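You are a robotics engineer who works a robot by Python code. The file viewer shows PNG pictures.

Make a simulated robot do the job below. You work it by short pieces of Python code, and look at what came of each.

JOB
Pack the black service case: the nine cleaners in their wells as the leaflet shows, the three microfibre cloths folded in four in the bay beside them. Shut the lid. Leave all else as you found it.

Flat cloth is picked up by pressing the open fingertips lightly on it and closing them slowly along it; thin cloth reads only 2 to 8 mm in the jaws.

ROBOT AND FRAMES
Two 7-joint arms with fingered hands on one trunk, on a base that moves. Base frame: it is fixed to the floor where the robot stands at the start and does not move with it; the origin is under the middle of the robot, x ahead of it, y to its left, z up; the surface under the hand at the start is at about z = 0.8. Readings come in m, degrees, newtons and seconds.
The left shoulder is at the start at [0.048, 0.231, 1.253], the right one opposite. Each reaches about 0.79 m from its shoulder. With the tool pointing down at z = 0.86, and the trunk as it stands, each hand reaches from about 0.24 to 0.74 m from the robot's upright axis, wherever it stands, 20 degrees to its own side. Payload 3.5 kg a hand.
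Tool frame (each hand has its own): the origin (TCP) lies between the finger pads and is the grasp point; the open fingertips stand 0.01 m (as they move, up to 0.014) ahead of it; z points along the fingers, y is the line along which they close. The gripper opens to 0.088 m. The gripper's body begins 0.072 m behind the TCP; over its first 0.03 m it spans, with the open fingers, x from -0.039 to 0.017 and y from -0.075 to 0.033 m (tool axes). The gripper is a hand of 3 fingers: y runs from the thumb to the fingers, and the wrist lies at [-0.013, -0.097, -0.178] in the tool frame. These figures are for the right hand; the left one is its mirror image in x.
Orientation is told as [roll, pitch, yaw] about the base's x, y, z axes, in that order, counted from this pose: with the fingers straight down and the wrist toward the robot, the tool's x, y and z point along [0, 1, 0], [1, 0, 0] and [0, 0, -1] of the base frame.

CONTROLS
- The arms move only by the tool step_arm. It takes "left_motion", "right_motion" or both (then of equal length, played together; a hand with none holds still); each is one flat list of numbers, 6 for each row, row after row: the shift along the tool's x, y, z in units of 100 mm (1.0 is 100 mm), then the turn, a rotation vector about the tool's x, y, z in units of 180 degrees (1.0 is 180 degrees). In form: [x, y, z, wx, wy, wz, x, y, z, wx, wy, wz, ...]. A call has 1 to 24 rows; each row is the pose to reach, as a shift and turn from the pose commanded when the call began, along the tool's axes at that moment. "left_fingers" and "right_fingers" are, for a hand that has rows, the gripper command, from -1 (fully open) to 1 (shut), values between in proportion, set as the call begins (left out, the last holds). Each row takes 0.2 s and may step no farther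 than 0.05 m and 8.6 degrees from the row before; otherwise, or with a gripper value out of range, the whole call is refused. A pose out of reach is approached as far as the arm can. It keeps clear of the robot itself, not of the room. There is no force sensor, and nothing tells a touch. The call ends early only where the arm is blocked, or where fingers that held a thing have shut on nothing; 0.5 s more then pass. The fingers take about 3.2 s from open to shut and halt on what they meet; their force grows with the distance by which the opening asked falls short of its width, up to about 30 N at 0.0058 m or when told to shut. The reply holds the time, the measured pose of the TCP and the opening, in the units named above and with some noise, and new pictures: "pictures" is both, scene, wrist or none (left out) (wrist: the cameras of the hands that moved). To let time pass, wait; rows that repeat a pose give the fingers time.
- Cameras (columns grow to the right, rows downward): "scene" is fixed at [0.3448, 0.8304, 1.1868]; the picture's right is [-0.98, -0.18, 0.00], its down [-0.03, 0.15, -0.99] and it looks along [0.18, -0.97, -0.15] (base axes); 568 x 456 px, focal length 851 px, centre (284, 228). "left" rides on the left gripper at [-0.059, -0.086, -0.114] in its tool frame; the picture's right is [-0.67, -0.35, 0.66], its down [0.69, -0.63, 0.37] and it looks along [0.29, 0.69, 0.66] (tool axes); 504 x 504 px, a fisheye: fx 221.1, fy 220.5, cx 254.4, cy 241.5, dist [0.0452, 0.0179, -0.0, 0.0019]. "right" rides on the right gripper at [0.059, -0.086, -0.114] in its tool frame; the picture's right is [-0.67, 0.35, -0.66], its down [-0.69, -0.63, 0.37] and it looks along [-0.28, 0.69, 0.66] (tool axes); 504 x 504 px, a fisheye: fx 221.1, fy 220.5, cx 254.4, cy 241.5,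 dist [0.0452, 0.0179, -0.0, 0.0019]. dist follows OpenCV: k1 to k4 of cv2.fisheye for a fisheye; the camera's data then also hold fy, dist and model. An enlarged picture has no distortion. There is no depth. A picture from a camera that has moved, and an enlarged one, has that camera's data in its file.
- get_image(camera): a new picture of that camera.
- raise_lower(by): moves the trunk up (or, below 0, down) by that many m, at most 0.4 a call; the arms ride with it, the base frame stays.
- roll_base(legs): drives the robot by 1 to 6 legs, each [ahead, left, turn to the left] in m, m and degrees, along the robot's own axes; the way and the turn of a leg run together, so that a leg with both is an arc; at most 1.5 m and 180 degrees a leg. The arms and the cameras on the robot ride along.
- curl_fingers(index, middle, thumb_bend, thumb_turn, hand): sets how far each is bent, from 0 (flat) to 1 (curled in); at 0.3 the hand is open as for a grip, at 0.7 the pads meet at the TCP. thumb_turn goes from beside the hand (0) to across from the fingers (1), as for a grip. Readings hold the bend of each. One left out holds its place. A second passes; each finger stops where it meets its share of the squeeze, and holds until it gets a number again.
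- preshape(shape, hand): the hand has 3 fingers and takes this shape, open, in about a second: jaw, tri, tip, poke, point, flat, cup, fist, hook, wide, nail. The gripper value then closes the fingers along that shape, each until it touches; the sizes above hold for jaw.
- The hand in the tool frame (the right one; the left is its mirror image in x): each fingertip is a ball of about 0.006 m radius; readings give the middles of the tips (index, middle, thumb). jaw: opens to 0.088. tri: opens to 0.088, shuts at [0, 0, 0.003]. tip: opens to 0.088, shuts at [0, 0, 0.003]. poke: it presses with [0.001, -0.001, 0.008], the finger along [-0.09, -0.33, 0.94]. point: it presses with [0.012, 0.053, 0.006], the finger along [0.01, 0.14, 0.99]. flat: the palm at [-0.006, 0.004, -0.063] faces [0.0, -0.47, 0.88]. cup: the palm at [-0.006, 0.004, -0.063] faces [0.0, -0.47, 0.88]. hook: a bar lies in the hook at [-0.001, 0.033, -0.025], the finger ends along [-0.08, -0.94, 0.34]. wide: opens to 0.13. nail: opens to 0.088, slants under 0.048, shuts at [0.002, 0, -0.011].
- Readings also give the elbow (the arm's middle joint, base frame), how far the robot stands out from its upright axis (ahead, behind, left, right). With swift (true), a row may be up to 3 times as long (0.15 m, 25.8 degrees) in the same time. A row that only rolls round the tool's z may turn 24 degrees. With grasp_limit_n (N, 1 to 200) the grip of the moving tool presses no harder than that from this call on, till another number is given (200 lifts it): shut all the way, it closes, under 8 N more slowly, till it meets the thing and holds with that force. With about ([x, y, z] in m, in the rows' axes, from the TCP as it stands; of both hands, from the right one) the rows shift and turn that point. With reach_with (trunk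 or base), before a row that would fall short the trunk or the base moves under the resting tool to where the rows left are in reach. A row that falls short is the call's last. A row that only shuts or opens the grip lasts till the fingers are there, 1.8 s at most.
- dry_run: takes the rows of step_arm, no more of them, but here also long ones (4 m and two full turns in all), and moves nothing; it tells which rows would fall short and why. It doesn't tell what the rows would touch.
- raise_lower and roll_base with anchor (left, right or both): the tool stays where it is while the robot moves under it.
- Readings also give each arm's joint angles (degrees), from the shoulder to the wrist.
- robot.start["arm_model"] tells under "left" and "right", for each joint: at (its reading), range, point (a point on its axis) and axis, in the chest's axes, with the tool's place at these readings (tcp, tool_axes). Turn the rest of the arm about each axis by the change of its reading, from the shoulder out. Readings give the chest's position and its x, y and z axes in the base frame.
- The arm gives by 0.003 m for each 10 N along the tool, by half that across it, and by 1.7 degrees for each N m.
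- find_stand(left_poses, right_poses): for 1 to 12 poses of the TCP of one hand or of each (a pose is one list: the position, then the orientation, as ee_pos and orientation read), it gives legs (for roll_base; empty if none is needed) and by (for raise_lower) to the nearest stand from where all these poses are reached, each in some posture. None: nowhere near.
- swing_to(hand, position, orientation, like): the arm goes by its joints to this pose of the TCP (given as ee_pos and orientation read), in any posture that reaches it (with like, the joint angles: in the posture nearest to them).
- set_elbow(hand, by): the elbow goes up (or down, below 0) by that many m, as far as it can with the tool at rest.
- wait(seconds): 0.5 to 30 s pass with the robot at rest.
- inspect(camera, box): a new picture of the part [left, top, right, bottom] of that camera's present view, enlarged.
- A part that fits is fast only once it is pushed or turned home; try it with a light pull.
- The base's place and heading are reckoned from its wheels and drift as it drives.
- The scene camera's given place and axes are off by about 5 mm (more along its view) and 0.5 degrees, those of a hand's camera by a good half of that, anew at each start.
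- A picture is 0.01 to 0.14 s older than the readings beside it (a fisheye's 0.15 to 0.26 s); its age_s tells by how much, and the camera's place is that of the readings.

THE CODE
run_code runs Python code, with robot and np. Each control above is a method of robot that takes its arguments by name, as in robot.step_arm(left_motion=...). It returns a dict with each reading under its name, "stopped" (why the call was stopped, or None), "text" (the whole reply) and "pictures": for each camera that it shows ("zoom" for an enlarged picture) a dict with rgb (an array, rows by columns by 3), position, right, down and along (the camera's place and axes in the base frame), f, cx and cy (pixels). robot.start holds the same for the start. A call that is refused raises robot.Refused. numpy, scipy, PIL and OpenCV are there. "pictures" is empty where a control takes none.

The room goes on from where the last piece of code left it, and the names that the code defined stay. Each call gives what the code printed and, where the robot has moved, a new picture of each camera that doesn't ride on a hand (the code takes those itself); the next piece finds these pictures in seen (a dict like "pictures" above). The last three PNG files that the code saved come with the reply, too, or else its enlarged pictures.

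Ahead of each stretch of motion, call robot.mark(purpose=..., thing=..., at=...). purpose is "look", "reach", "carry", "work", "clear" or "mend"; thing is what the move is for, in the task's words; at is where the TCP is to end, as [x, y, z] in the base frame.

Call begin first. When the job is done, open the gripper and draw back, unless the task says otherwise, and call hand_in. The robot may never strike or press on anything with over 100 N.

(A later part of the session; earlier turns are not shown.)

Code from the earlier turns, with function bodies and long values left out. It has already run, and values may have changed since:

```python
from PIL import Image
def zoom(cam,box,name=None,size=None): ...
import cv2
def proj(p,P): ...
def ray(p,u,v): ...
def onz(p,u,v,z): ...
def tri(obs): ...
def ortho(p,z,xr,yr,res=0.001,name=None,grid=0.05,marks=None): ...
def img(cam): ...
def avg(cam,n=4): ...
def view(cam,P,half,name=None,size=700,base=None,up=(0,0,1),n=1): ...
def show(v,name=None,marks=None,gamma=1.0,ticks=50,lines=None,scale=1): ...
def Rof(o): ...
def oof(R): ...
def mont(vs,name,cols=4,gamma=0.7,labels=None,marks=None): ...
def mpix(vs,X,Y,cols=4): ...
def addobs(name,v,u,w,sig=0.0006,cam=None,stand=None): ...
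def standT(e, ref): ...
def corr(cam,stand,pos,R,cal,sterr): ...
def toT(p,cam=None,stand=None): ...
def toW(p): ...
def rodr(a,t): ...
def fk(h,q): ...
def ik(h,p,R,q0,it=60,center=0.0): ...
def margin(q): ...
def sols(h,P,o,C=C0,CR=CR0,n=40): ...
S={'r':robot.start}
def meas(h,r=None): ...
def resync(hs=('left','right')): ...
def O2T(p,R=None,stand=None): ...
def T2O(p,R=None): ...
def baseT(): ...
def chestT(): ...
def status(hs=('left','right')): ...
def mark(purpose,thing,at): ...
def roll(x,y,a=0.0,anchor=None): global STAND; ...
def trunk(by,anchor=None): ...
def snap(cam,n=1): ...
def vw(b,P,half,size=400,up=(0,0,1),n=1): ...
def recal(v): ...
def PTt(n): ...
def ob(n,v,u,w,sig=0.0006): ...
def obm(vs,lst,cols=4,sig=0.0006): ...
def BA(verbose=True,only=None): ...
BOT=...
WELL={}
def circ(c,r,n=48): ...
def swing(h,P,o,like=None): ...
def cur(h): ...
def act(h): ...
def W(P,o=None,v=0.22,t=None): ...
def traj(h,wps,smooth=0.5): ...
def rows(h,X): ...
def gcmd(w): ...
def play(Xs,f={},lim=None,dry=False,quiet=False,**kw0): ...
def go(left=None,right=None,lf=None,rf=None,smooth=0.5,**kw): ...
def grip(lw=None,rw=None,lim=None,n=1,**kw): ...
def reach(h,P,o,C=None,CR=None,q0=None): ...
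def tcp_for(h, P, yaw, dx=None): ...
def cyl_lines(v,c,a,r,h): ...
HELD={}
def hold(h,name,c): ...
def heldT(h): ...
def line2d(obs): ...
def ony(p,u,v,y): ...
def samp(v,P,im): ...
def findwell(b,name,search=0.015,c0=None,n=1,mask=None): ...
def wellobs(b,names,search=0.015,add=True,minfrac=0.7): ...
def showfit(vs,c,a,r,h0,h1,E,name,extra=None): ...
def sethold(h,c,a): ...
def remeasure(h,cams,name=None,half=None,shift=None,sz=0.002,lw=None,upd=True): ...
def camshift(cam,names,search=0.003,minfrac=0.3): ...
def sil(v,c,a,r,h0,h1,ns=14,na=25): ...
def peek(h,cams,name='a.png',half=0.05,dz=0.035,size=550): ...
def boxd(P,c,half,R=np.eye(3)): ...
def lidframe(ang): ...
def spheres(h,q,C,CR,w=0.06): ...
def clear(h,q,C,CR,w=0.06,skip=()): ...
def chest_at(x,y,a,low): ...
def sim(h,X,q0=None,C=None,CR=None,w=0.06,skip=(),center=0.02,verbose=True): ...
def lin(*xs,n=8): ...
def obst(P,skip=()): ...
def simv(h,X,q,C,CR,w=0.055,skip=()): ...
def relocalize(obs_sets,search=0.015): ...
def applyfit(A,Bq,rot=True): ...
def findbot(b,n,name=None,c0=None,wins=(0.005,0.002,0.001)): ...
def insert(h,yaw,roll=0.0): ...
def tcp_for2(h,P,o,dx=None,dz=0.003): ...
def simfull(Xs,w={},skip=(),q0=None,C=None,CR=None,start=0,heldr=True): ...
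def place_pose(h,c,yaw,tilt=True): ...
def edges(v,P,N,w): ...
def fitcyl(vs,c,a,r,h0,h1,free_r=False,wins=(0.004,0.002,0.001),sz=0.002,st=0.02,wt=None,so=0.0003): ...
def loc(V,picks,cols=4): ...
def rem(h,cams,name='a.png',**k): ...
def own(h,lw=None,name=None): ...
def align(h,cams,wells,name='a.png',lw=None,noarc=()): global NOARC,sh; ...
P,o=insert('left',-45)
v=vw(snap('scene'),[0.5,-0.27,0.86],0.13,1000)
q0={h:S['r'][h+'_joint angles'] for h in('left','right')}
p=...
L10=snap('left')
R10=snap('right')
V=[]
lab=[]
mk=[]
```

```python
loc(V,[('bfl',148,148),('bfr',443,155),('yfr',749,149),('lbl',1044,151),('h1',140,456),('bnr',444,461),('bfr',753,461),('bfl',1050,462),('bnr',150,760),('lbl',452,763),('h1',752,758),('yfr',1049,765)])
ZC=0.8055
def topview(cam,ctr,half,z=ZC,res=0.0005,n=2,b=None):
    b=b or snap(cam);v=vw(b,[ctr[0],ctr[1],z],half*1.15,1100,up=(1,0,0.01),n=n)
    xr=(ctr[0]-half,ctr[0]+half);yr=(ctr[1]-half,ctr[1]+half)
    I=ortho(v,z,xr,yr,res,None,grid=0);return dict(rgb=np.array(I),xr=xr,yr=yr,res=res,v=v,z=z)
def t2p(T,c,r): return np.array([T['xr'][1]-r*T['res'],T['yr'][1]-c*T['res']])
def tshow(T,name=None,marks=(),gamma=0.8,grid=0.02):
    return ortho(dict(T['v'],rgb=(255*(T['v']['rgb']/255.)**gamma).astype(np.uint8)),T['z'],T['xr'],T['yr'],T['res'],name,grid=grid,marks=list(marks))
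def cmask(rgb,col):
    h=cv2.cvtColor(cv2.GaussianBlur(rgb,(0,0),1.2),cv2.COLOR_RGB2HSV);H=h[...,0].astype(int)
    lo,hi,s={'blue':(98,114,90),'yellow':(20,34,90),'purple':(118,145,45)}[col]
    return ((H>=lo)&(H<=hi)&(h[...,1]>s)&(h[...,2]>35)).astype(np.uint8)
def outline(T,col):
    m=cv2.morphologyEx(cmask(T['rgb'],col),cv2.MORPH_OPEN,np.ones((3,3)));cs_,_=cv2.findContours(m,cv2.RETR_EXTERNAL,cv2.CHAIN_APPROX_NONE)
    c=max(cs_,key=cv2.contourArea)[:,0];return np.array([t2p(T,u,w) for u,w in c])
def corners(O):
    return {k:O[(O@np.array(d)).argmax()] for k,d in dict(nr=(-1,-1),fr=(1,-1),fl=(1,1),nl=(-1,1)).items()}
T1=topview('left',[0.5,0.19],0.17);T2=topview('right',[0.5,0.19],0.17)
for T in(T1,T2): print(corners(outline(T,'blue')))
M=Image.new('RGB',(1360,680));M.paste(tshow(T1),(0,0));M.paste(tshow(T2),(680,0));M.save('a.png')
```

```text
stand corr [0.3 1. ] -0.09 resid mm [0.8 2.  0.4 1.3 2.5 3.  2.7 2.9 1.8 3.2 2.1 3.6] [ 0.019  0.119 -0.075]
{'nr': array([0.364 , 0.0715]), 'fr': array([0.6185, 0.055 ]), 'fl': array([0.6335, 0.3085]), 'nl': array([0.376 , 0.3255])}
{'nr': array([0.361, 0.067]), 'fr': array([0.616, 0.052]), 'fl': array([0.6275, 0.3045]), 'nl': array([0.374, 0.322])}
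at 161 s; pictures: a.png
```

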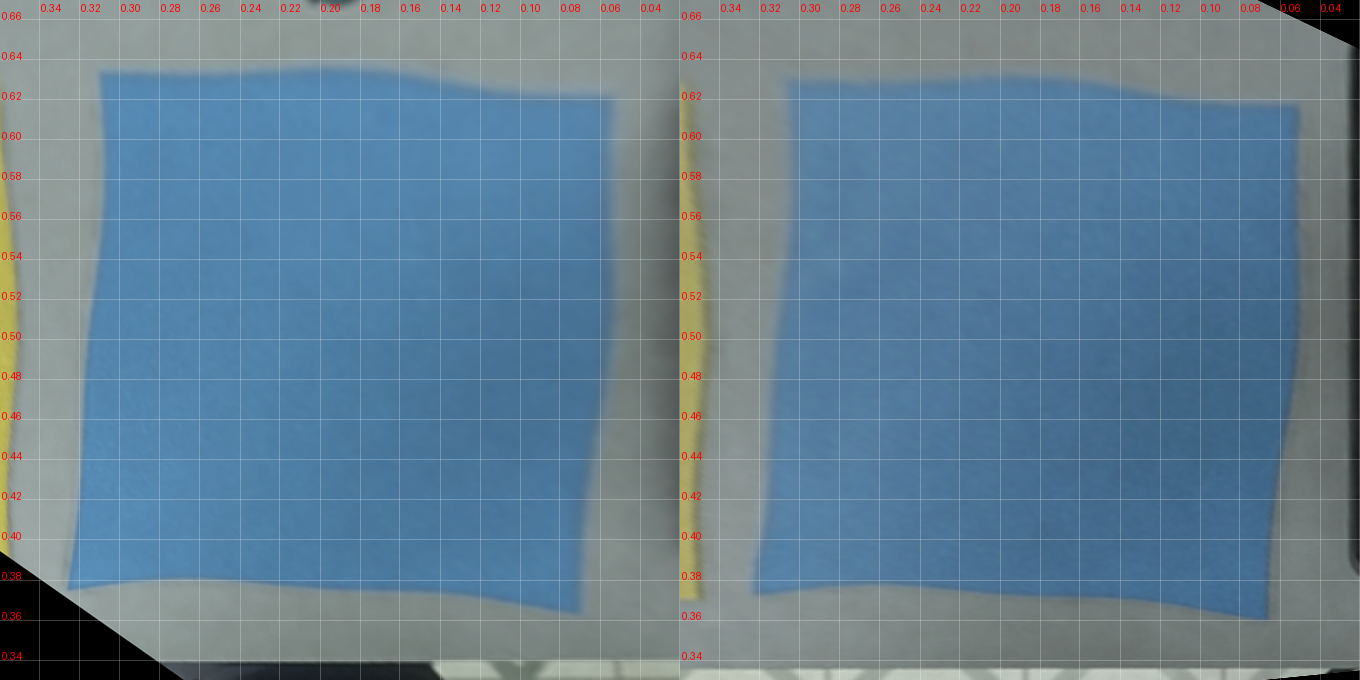

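```python
resync()
PL=np.array([0.610,0.1825,0.84]);PR=np.array([0.399,0.1955,0.84]);oL=[0,0.8,-93.5];oR=[0,0.8,86.5]
wl=[W(PL+[-0.005,0.01,0.08],oL,t=1.1),W(PL,v=0.15),W(None,t=0.4)]
wr=[W([0.43,0.09,0.96],72),W(PR+[0,-0.01,0.05],oR),W(PR,v=0.15),W(None,t=0.4)]
simfull({'right':traj('right',wr),'left':traj('left',wl)},w={'right':0.046,'left':0.046})
go(left=wl,right=wr)
L10=snap('left');R10=snap('right')
V=[];lab=[];mk=[]
for b,ns in((L10,'bfl bfr yfr lbl h1 bnr'),(R10,'bfr bfl bnr lbl yfr ltl')):
    for n in ns.split():
        V.append(vw(b,PTt(n),0.02,300));lab.append(n+' '+b['cam']);mk.append([PTt(n)])
mont(V,'c.png',labels=lab,marks=mk)
M=Image.new('RGB',(1500,750));M.paste(show(L10,scale=1.488),(0,0));M.paste(show(R10,scale=1.488),(750,0));M.save('a.png')
```

```text
13 rows err 0.0002 margin 23 [(0.024, 'l', 'table', 'fing', 9), (0.024, 'r', 'table', 'fing', 10), (0.077, 'r', 'purple', 'elbow', 10), (0.08, 'r', 'yellow', 'elbow', 8), (0.086, 'r', 'white', 'elbow', 7)] {'right': [61.0, 26.0, -68.0, 100.0, 81.0, -66.0, 11.0], 'left': [72.0, 22.0, -54.0, 39.0, 123.0, -82.0, -52.0]}
t 164.0 stopped None base [ 0.019  0.119 -0.075] trunk [-0.249, 0.206] out [0.67, 0.26, 0.34, 0.35]
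  left [0.6114 0.1829 0.8412] [  0.2   0.8 -93.5] err mm [1.4 0.4 1.2] w 0.046 q [70.9, 23.0, -52.7, 41.6, 121.8, -82.7, -50.3] elb [0.36 0.39 1.07]
  right [0.3998 0.1953 0.84  ] [-0.4  0.8 86.5] err mm [ 0.8 -0.2  0. ] w 0.0449 q [61.4, 26.2, -67.8, 100.9, 80.8, -66.0, 12.0] elb [ 0.33 -0.18  1.02]
at 164 s; pictures: scene, c.png, a.png
```

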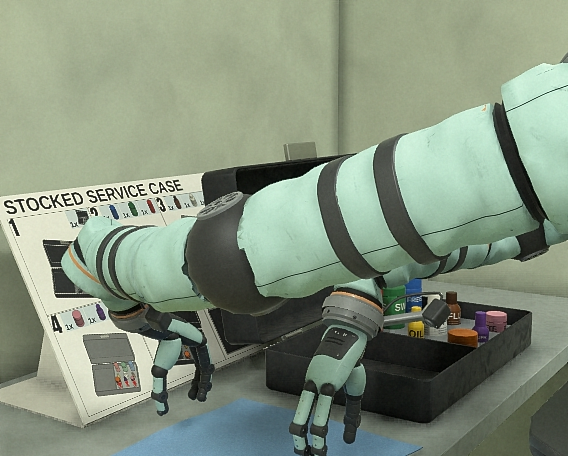

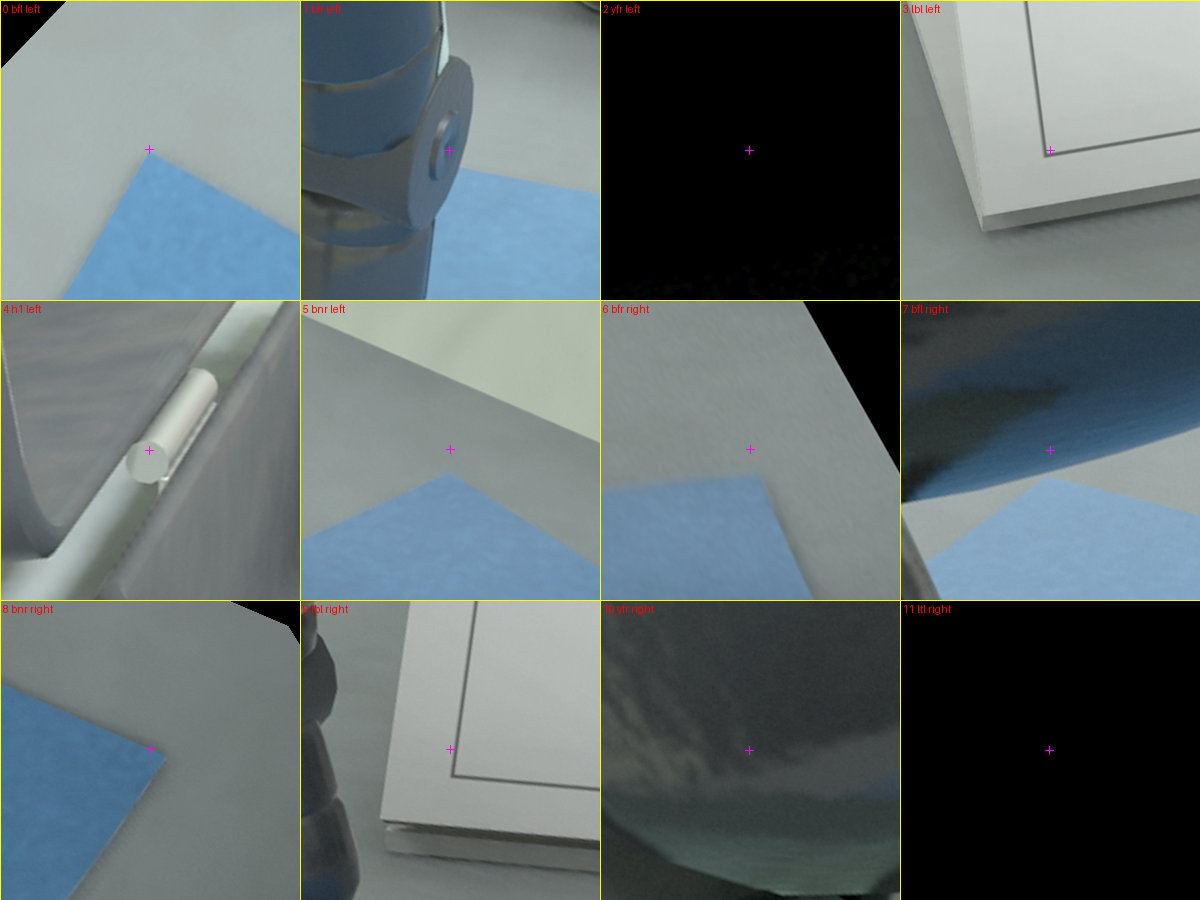

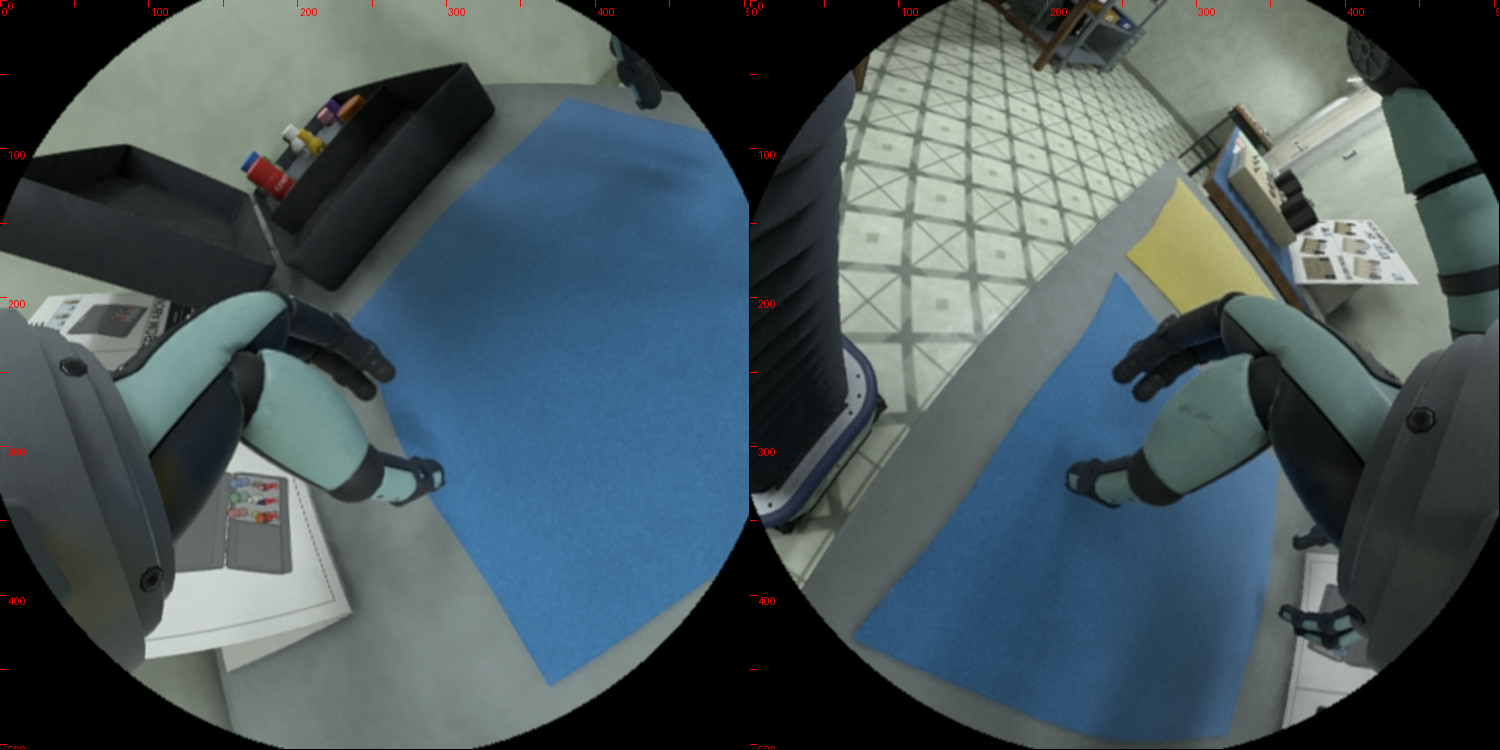

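```python
def camoff(V,picks,cols=4):
    A=np.zeros((3,3));b=np.zeros(3);L=[]
    for n,X,Y in picks:
        v,u,w=mpix(V,X,Y,cols);d=ray(v,u,w);M=np.eye(3)-np.outer(d,d);A+=M;b+=M@(PTt(n)-v['position']);L.append((M,PTt(n)-v['position']))
    t=np.linalg.solve(A,b);print('true - told mm',(t*1e3).round(1),'resid',[round(float(np.linalg.norm(M@(t-q)))*1e3,1) for M,q in L]);return t
camoff(V,[('bfl',150,152),('lbl',1045,157),('h1',147,461),('bnr',450,472)])
camoff(V,[('bfr',761,474),('bfl',1048,477),('bnr',166,758),('lbl',453,776)])
def tipsT(h):
    p,R=O2T(*meas(h));return p+np.array(S['r'][h+'_fingertips'])@R.T
b=snap('scene');vs=[vw(b,tipsT(h).mean(0),0.035,600,n=2) for h in('left','right')]
M=Image.new('RGB',(1200,600))
for i,(h,v) in enumerate(zip(('left','right'),vs)):
    M.paste(show(v,gamma=0.7,marks=tipsT(h),lines=[[t+0.006*(np.cos(a)*v['right']+np.sin(a)*v['down']) for a in np.linspace(0,6.3,30)] for t in tipsT(h)]),(600*i,0))
M.save('a.png')
```

```text
true - told mm [-0.7 -0.5  2. ] resid [0.1, 0.2, 0.7, 0.8]
true - told mm [2.  1.  2.9] resid [0.2, 0.1, 0.1, 0.0]
at 164 s; pictures: a.png
```

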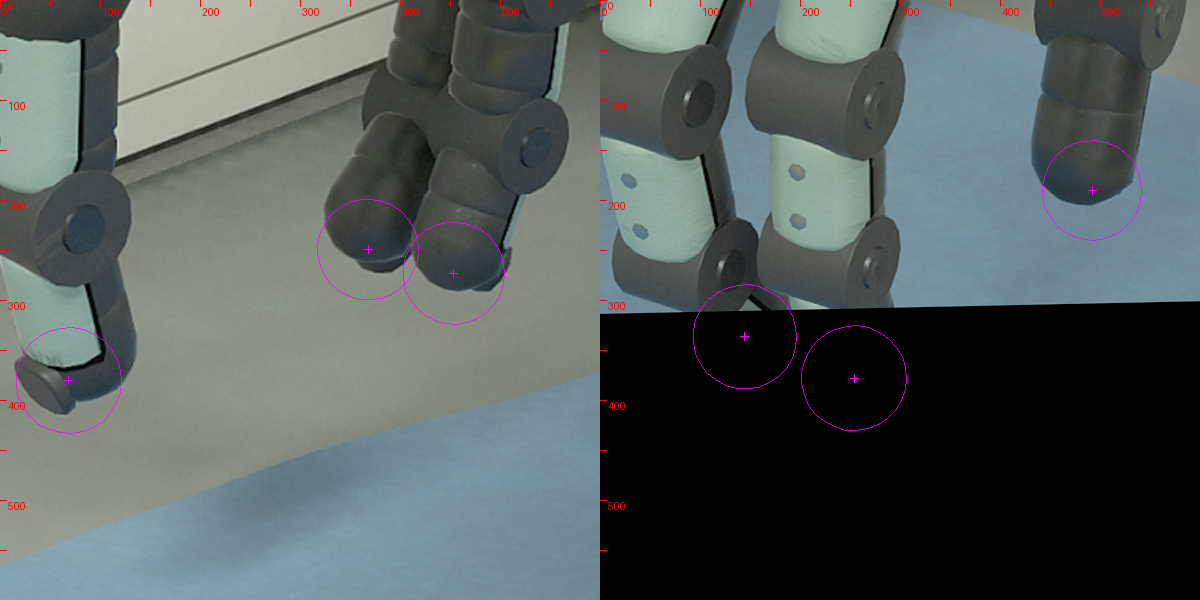

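```python
resync()
zp=0.8085
go(left=[W([0.6105,0.183,0.817],oL,v=0.08),W([0.6105,0.183,zp],v=0.02)],right=[W([0.397,0.1945,0.817],oR,v=0.08),W([0.397,0.1945,zp],v=0.02)],smooth=0.3)
print(S['r']['left_fingertips'],S['r']['right_fingertips'])
def lookhands(name='a.png',half=0.045,cams=(('left','left'),('right','right'),('scene','left')),size=600,dz=0,gamma=0.8):
    M=Image.new('RGB',(size*len(cams),size));bs={}
    for i,(cam,h) in enumerate(cams):
        b=bs.setdefault(cam,snap(cam));M.paste(show(vw(b,act(h)[:3]+[0,0,dz],half,size),gamma=gamma,ticks=0),(size*i,0))
    M.save(name)
lookhands()
```

```text
t 165.6 stopped None base [ 0.019  0.119 -0.075] trunk [-0.249, 0.206] out [0.67, 0.26, 0.32, 0.35]
  left [0.6106 0.1825 0.8108] [  0.1   0.7 -93.5] err mm [ 0.1 -0.5  2.3] w 0.046 q [70.3, 18.5, -51.6, 32.5, 121.0, -81.6, -57.1] elb [0.36 0.36 1.06]
  right [0.3969 0.1943 0.8109] [ 0.2  0.6 86.5] err mm [-0.1 -0.2  2.4] w 0.0456 q [58.3, 25.1, -68.9, 97.7, 78.7, -62.8, 8.0] elb [ 0.32 -0.18  1.01]
[[-0.0044, 0.0283, 0.003], [0.009, 0.0294, 0.003], [-0.0004, -0.0302, 0.0031]] [[0.0042, 0.0292, 0.0029], [-0.0102, 0.029, 0.0028], [-0.0001, -0.0294, 0.0033]]
at 166 s; pictures: scene, a.png
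```

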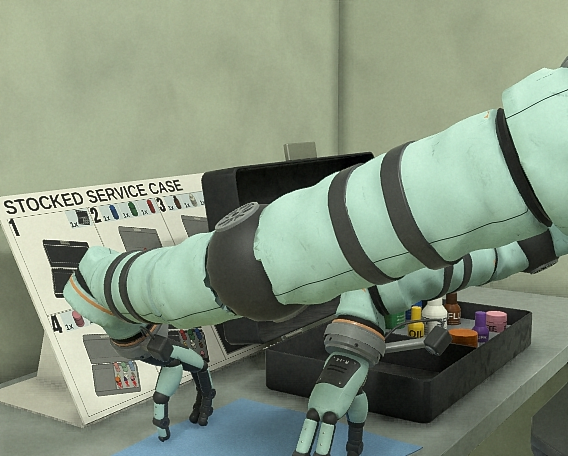

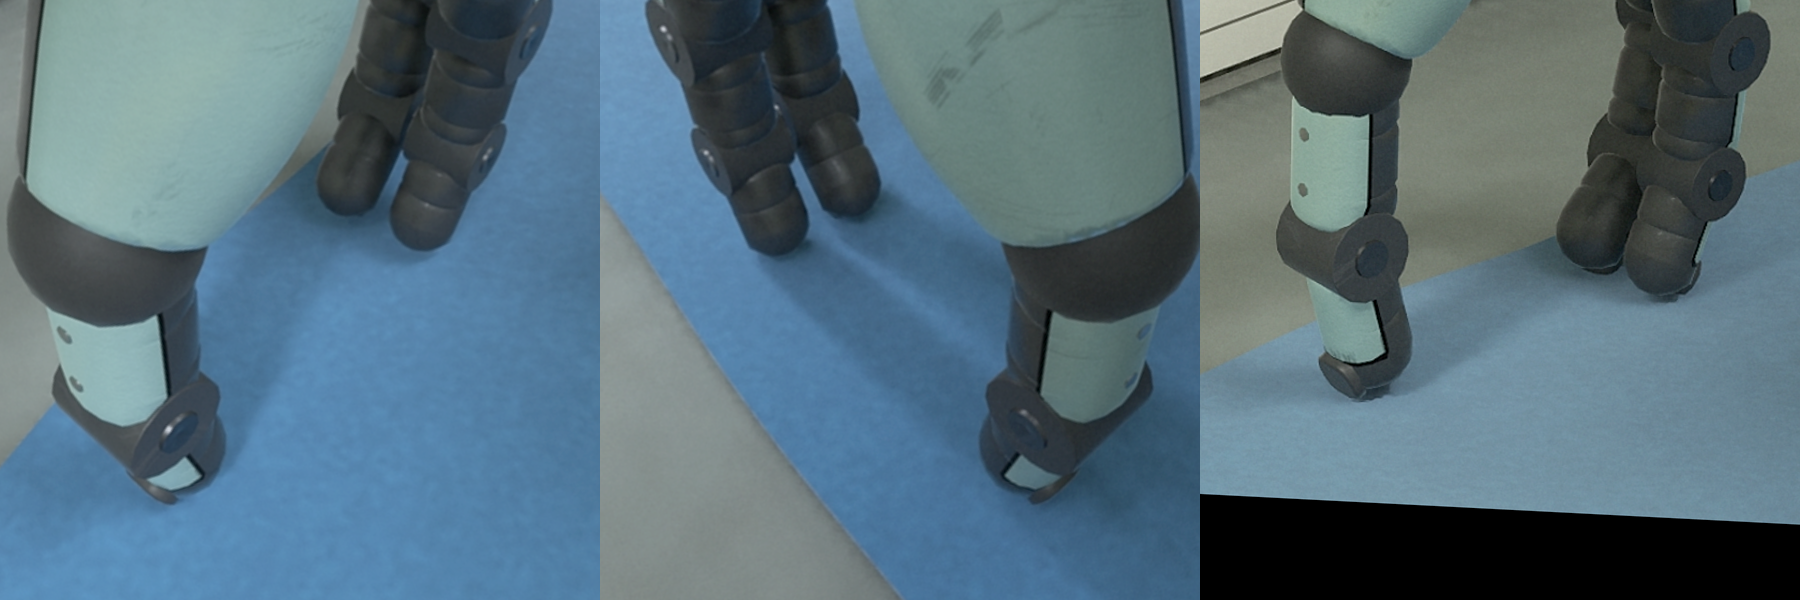

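```python
def pinch(hs,dz=0.0005,lim=25,n=10):
    Xs={h:np.array([cur(h)+np.r_[0,0,dz*min(1,(i+1)/3),0,0,0] for i in range(n)]) for h in hs}
    r=play(Xs,{h:0 for h in hs},lim=lim);print([S['r'][h+'_fingertips'] for h in hs]);return r
mark('work','blue microfibre cloth',[0.5,0.19,0.81])
r=pinch(['left','right'])
lookhands(half=0.06)
```

```text
t 170.1 stopped None base [ 0.019  0.119 -0.075] trunk [-0.249, 0.206] out [0.67, 0.26, 0.32, 0.35]
  left [0.6107 0.1831 0.8114] [  0.1   0.9 -93.5] err mm [0.2 0.1 2.4] w 0.0 q [70.4, 18.6, -51.7, 32.5, 120.9, -81.7, -56.9] elb [0.36 0.36 1.06]
  right [0.3968 0.1939 0.8113] [ 0.   0.9 86.5] err mm [-0.2 -0.6  2.3] w 0.0 q [58.6, 25.0, -69.0, 97.7, 78.7, -63.2, 8.4] elb [ 0.33 -0.18  1.01]
[[[-0.0067, 0.0046, 0.0039], [0.0083, 0.0005, 0.0028], [-0.001, -0.0053, 0.0034]], [[0.0054, -0.0039, 0.0012], [-0.0091, 0.0027, 0.0036], [-0.0022, -0.0044, 0.0015]]]
at 170 s; pictures: scene, a.png
```

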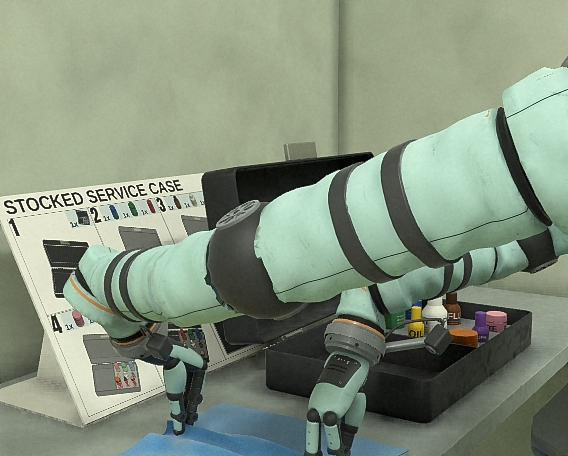

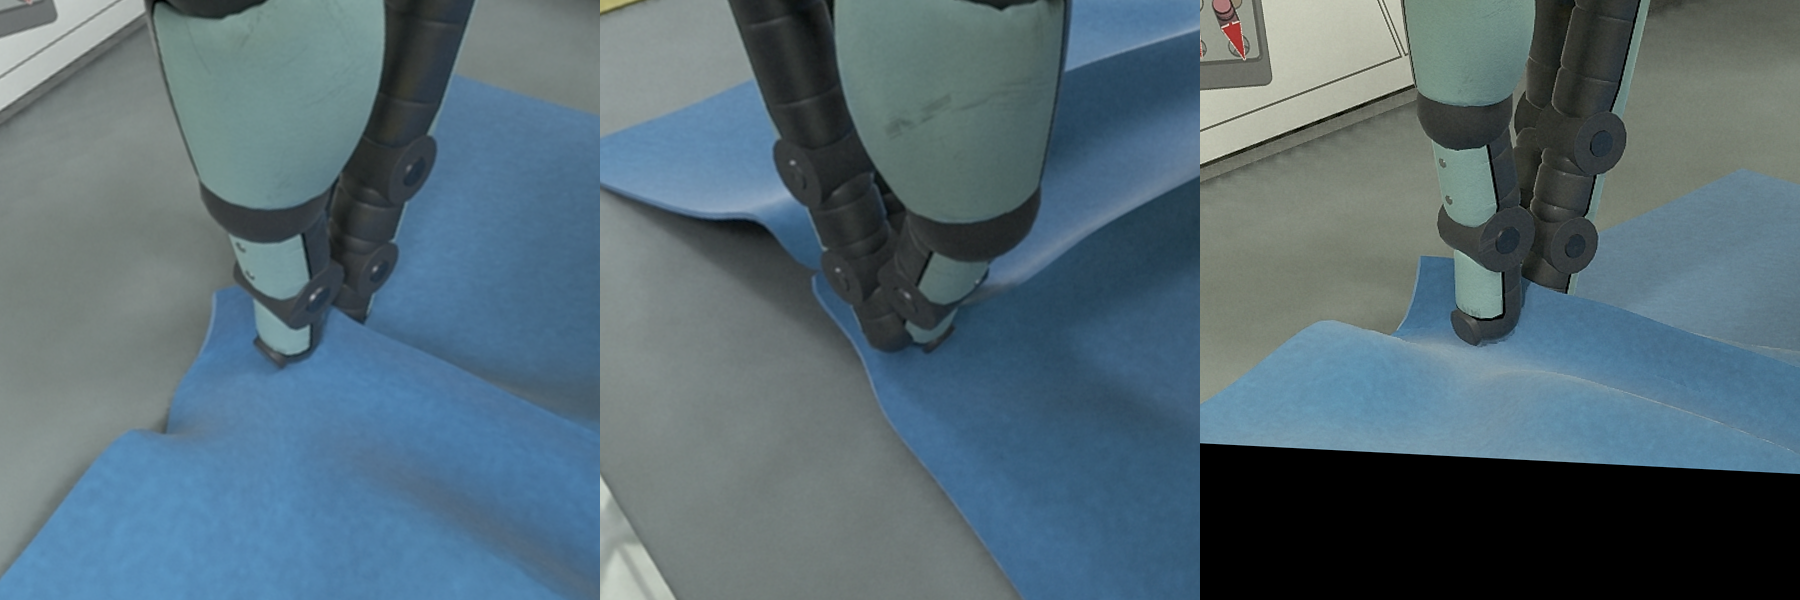

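```python
pl=cur('left')[:3];pr=cur('right')[:3]
r=go(left=[W(pl+[-0.001,0,0.045],v=0.06),W(None,t=0.2)],right=[W(pr+[0.001,0,0.045],v=0.06),W(None,t=0.2)])
print([S['r'][h+'_fingertips'] for h in('left','right')])
lookhands(half=0.08,dz=-0.015)
def both(name='b.png',s=1.6,gamma=0.85):
    M=Image.new('RGB',(int(1008*s),int(504*s)))
    for i,c in enumerate(('left','right')): M.paste(show(snap(c),scale=s,gamma=gamma,ticks=0),(int(504*s)*i,0))
    M.save(name)
both()
```

```text
t 171.9 stopped None base [ 0.019  0.119 -0.075] trunk [-0.249, 0.206] out [0.67, 0.26, 0.35, 0.35]
  left [0.6092 0.1833 0.8543] [  0.    0.9 -93.5] err mm [-0.3  0.3  0.3] w 0.0 q [71.6, 25.1, -54.3, 45.1, 123.2, -83.0, -47.5] elb [0.37 0.4  1.08]
  right [0.3983 0.1941 0.8543] [ 0.1  0.9 86.5] err mm [ 0.3 -0.4  0.3] w 0.0 q [63.1, 27.1, -67.5, 102.5, 82.8, -67.2, 13.8] elb [ 0.34 -0.18  1.03]
[[[-0.0067, 0.0046, 0.0039], [0.0083, 0.0005, 0.0028], [-0.001, -0.0053, 0.0034]], [[0.0048, -0.003, 0.0003], [-0.0104, 0.0024, 0.0038], [-0.0019, -0.0026, 0.0021]]]
at 172 s; pictures: scene, a.png, b.png
```

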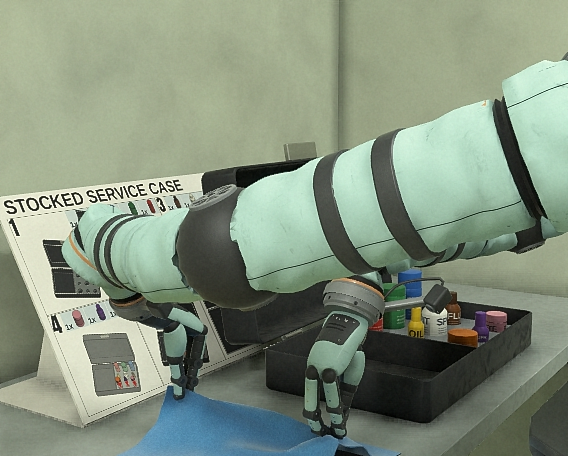

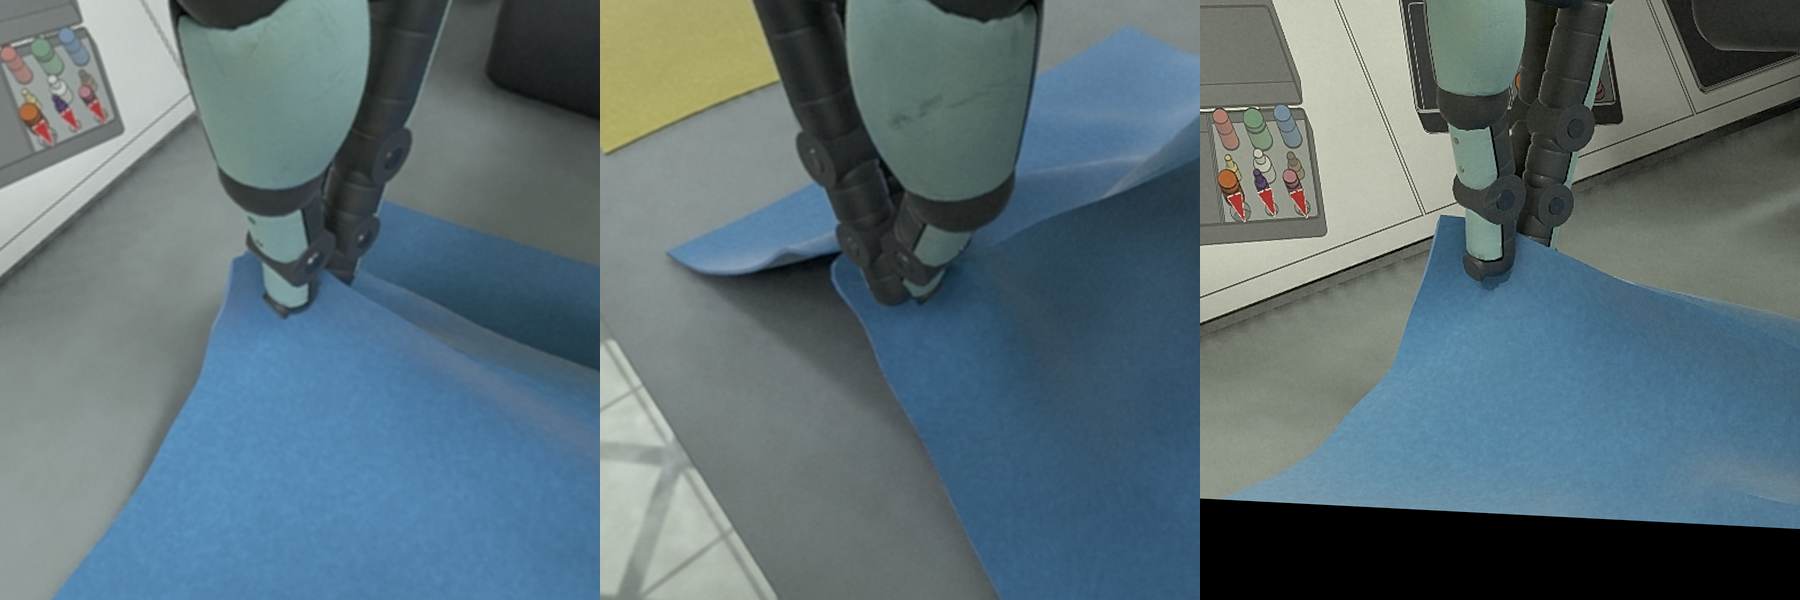

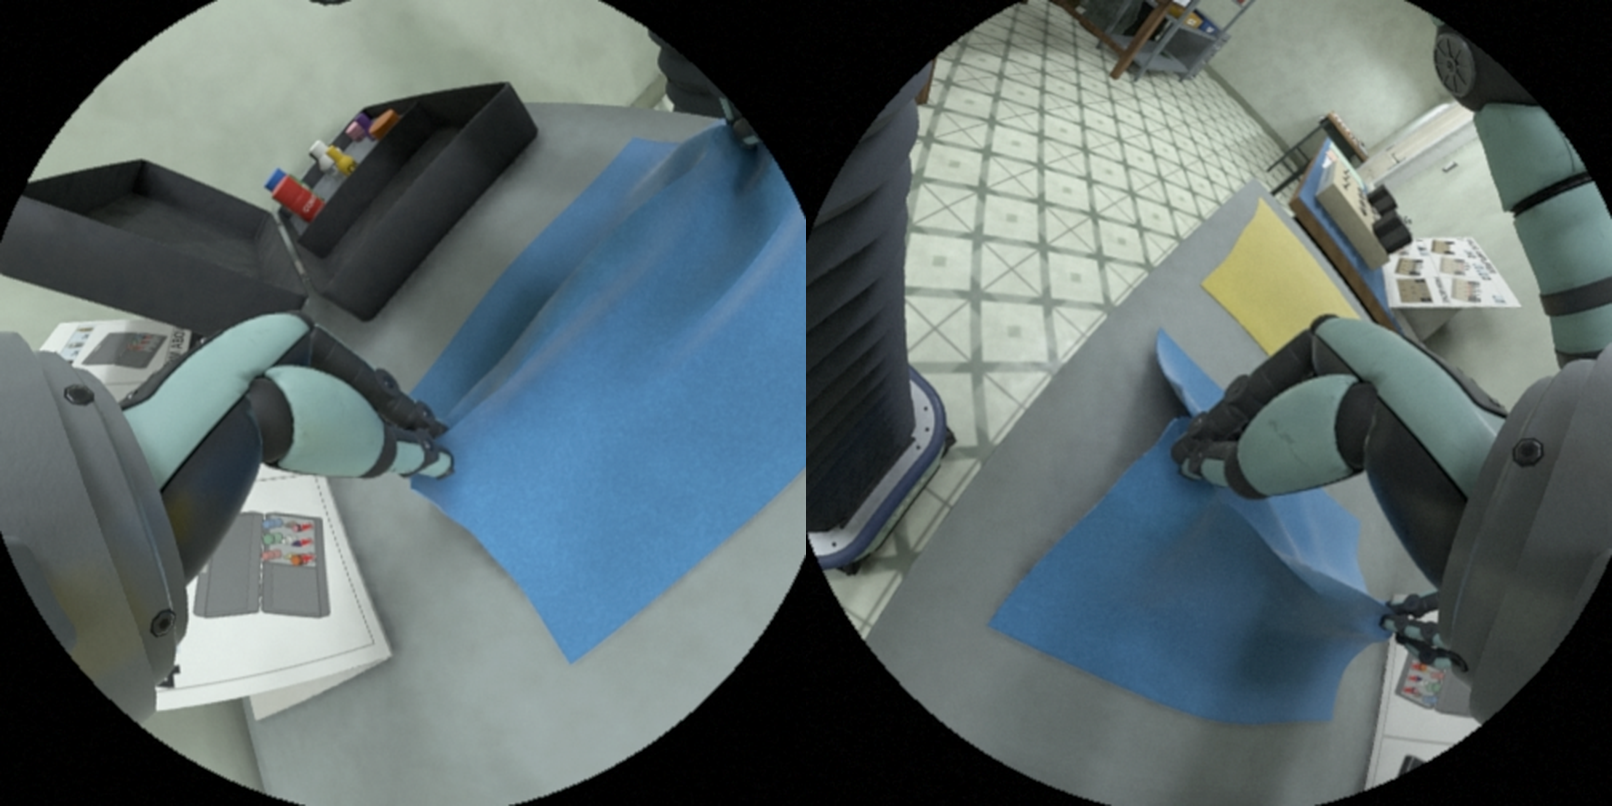

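```python
r=go(left=[W([0.612,0.195,0.95],v=0.10),W(None,t=0.4)],right=[W([0.396,0.206,0.95],v=0.10),W(None,t=0.4)])
both();show(vw(snap('scene'),[0.5,0.2,0.88],0.16,900),'a.png',gamma=0.8)
```

```text
t 173.7 stopped None base [ 0.019  0.119 -0.075] trunk [-0.249, 0.206] out [0.67, 0.26, 0.38, 0.34]
  left [0.6118 0.1955 0.9509] [  0.    0.9 -93.5] err mm [-0.2  0.5  0.9] w 0.0 q [77.4, 32.5, -52.2, 54.8, 128.9, -91.7, -35.3] elb [0.37 0.42 1.12]
  right [0.3962 0.2062 0.9502] [ 0.1  1.  86.5] err mm [0.2 0.2 0.2] w 0.0 q [75.1, 29.0, -64.0, 107.6, 93.8, -73.8, 23.8] elb [ 0.37 -0.17  1.1 ]
at 175 s; pictures: scene, b.png, a.png
```

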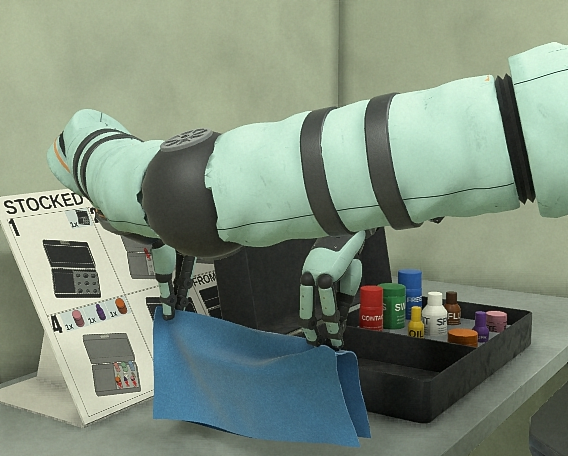

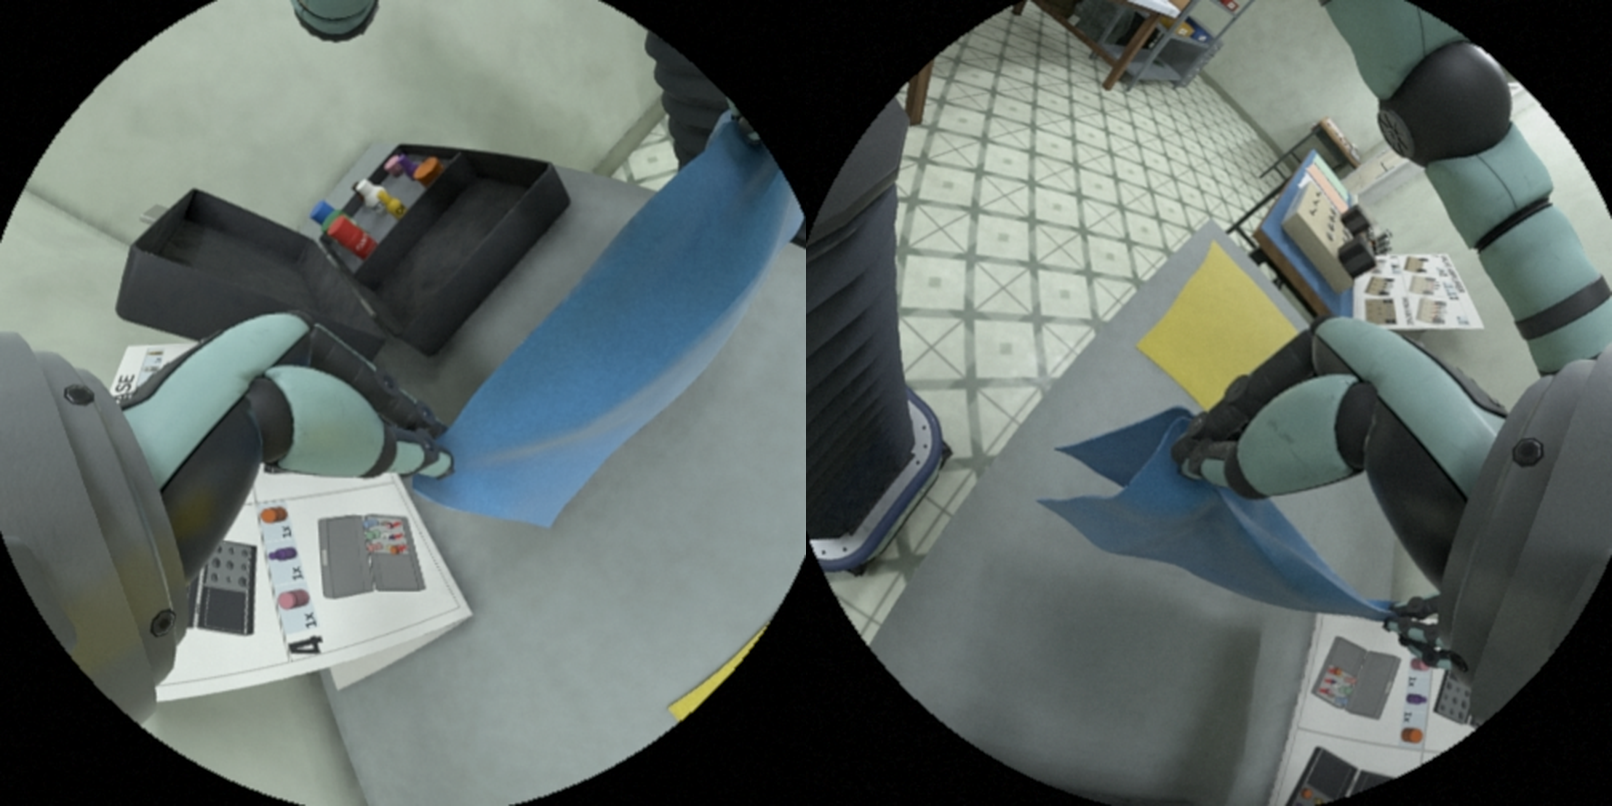

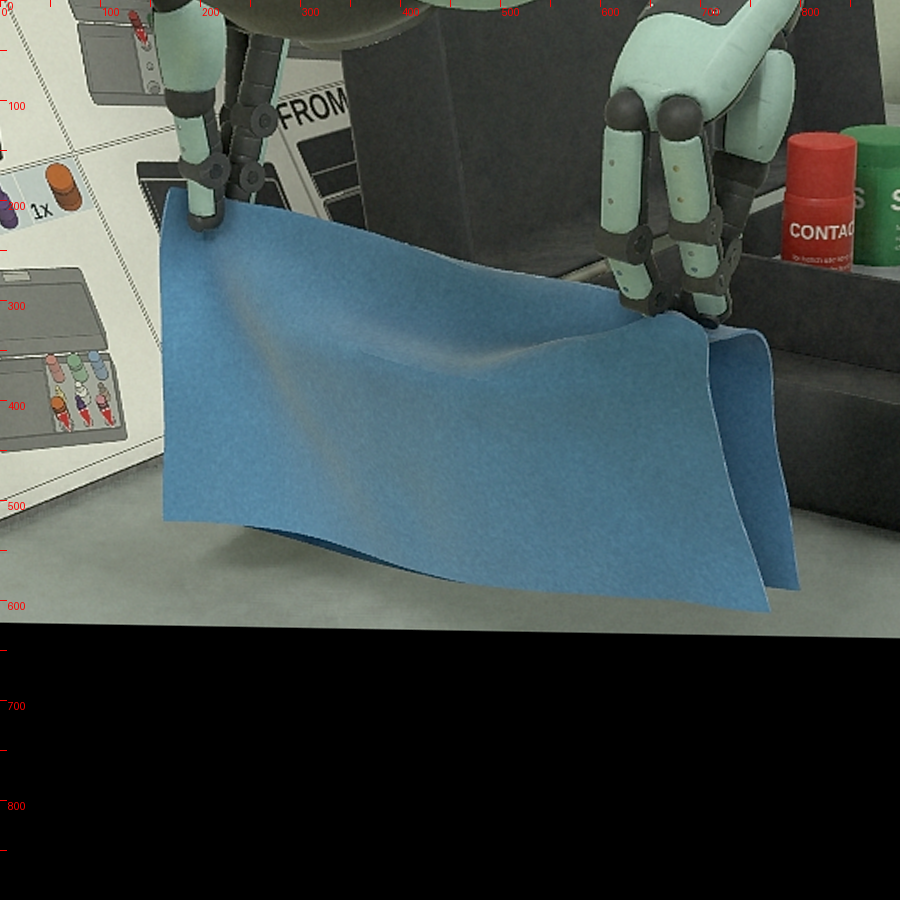

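```python
def pair(path,dL,dR,v=0.12):
    return [W(np.array(p)+dL,v=v) for p in path],[W(np.array(p)+dR,v=v) for p in path]
dL=np.array([0.109,-0.0055,0]);dR=-dL
path=[[0.504,0.255,0.948],[0.504,0.25,0.93],[0.504,0.205,0.90],[0.504,0.15,0.85],[0.504,0.115,0.825],[0.504,0.10,0.817]]
wl,wr=pair(path,dL,dR,0.11)
simfull({'right':traj('right',wr),'left':traj('left',wl)},w={'right':0.04,'left':0.04},skip=('table',))
r=go(left=wl+[W(None,t=0.2)],right=wr+[W(None,t=0.2)])
both();show(vw(snap('scene'),[0.5,0.15,0.83],0.16,900),'a.png',gamma=0.8)
```

```text
14 rows err 0.0115 margin 0 [(0.038, 'l', 'case', 'fing', 13), (0.045, 'l', 'lid', 'fing', 13), (0.053, 'r', 'case', 'flange', 13), (0.078, 'r', 'purple', 'elbow', 13), (0.085, 'r', 'yellow', 'elbow', 8)] {'right': [54.0, 41.0, -67.0, 109.0, 84.0, -61.0, 1.0], 'left': [82.0, -1.0, -51.0, 2.0, 123.0, -79.0, -67.0]}
!! None time: 179.1
left_ee_pos: [0.6054, -0.1275, 0.8271]
left_orientation: [0.0, 1.0, -117.0]
left_width: 0.0
left_shape: jaw
left_bend: [0.66, 0.71, 0.32, 1.0]
left_fingertips: [[-0.0067, 0.0046, 0.0039], [0.0083, 0.0005, 0.0028], [-0.001, -0.0053, 0.0034]]
left_joint angles: [81.3, 3.0, -52.4, 7.7, 124.5, -80.9, -63.7]
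left_elbow: [0.438, 0.117, 1.098]
left hand out of reach, approached as far as the arm can: row 13 (row 13: the arm is stretched; short by 0.017 m and 0.0 degrees)
right_ee_pos: [0.4038, -0.0439, 0.819]
right_orientation: [0.1, 0.9, 63.1]
right_width: 0.0
right_shape: jaw
right_bend: [0.73, 0.71, 0.7, 1.0]
right_fingertips: [[0.0048, -0.003, 0.0003], [-0.0104, 0.0024, 0.0038], [-0.0019, -0.0026, 0.0021]]
right_joint angles: [54.4, 40.3, -66.7, 109.2, 83.5, -61.7, 2.8]
right_elbow: [0.175, -0.342, 1.025]
left joints allow a turn about the tool's z of: [0.0, 0.0]
right joints allow a turn about the tool's z of: [120.0, -240.0]
trunk travel left (down, up): [-0.249, 0.206]
robot x, y, heading: [0.0635, 0.1159, -23.5]
stands out: [0.67, 0.26, 0.31, 0.44]
chest position: [0.0704, 0.1117, 1.1724]
chest axes: [[0.9104, -0.397, -0.1164], [0.3998, 0.9166, 0.0009], [0.1064, -0.0473, 0.9932]]
t 179.1 stopped None base [ 0.019  0.119 -0.075] trunk [-0.249, 0.206] out [0.67, 0.26, 0.31, 0.44]
  left [0.613  0.1109 0.8271] [  0.    1.  -93.6] err mm [0. 0. 0.] w 0.0 q [81.3, 3.0, -52.4, 7.7, 124.5, -80.9, -63.7] elb [0.36 0.27 1.1 ]
  right [0.3947 0.1075 0.819 ] [ 0.1  0.9 86.5] err mm [0. 0. 0.] w 0.0 q [54.4, 40.3, -66.7, 109.2, 83.5, -61.7, 2.8] elb [ 0.3  -0.26  1.02]
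at 179 s; pictures: scene, b.png, a.png
```

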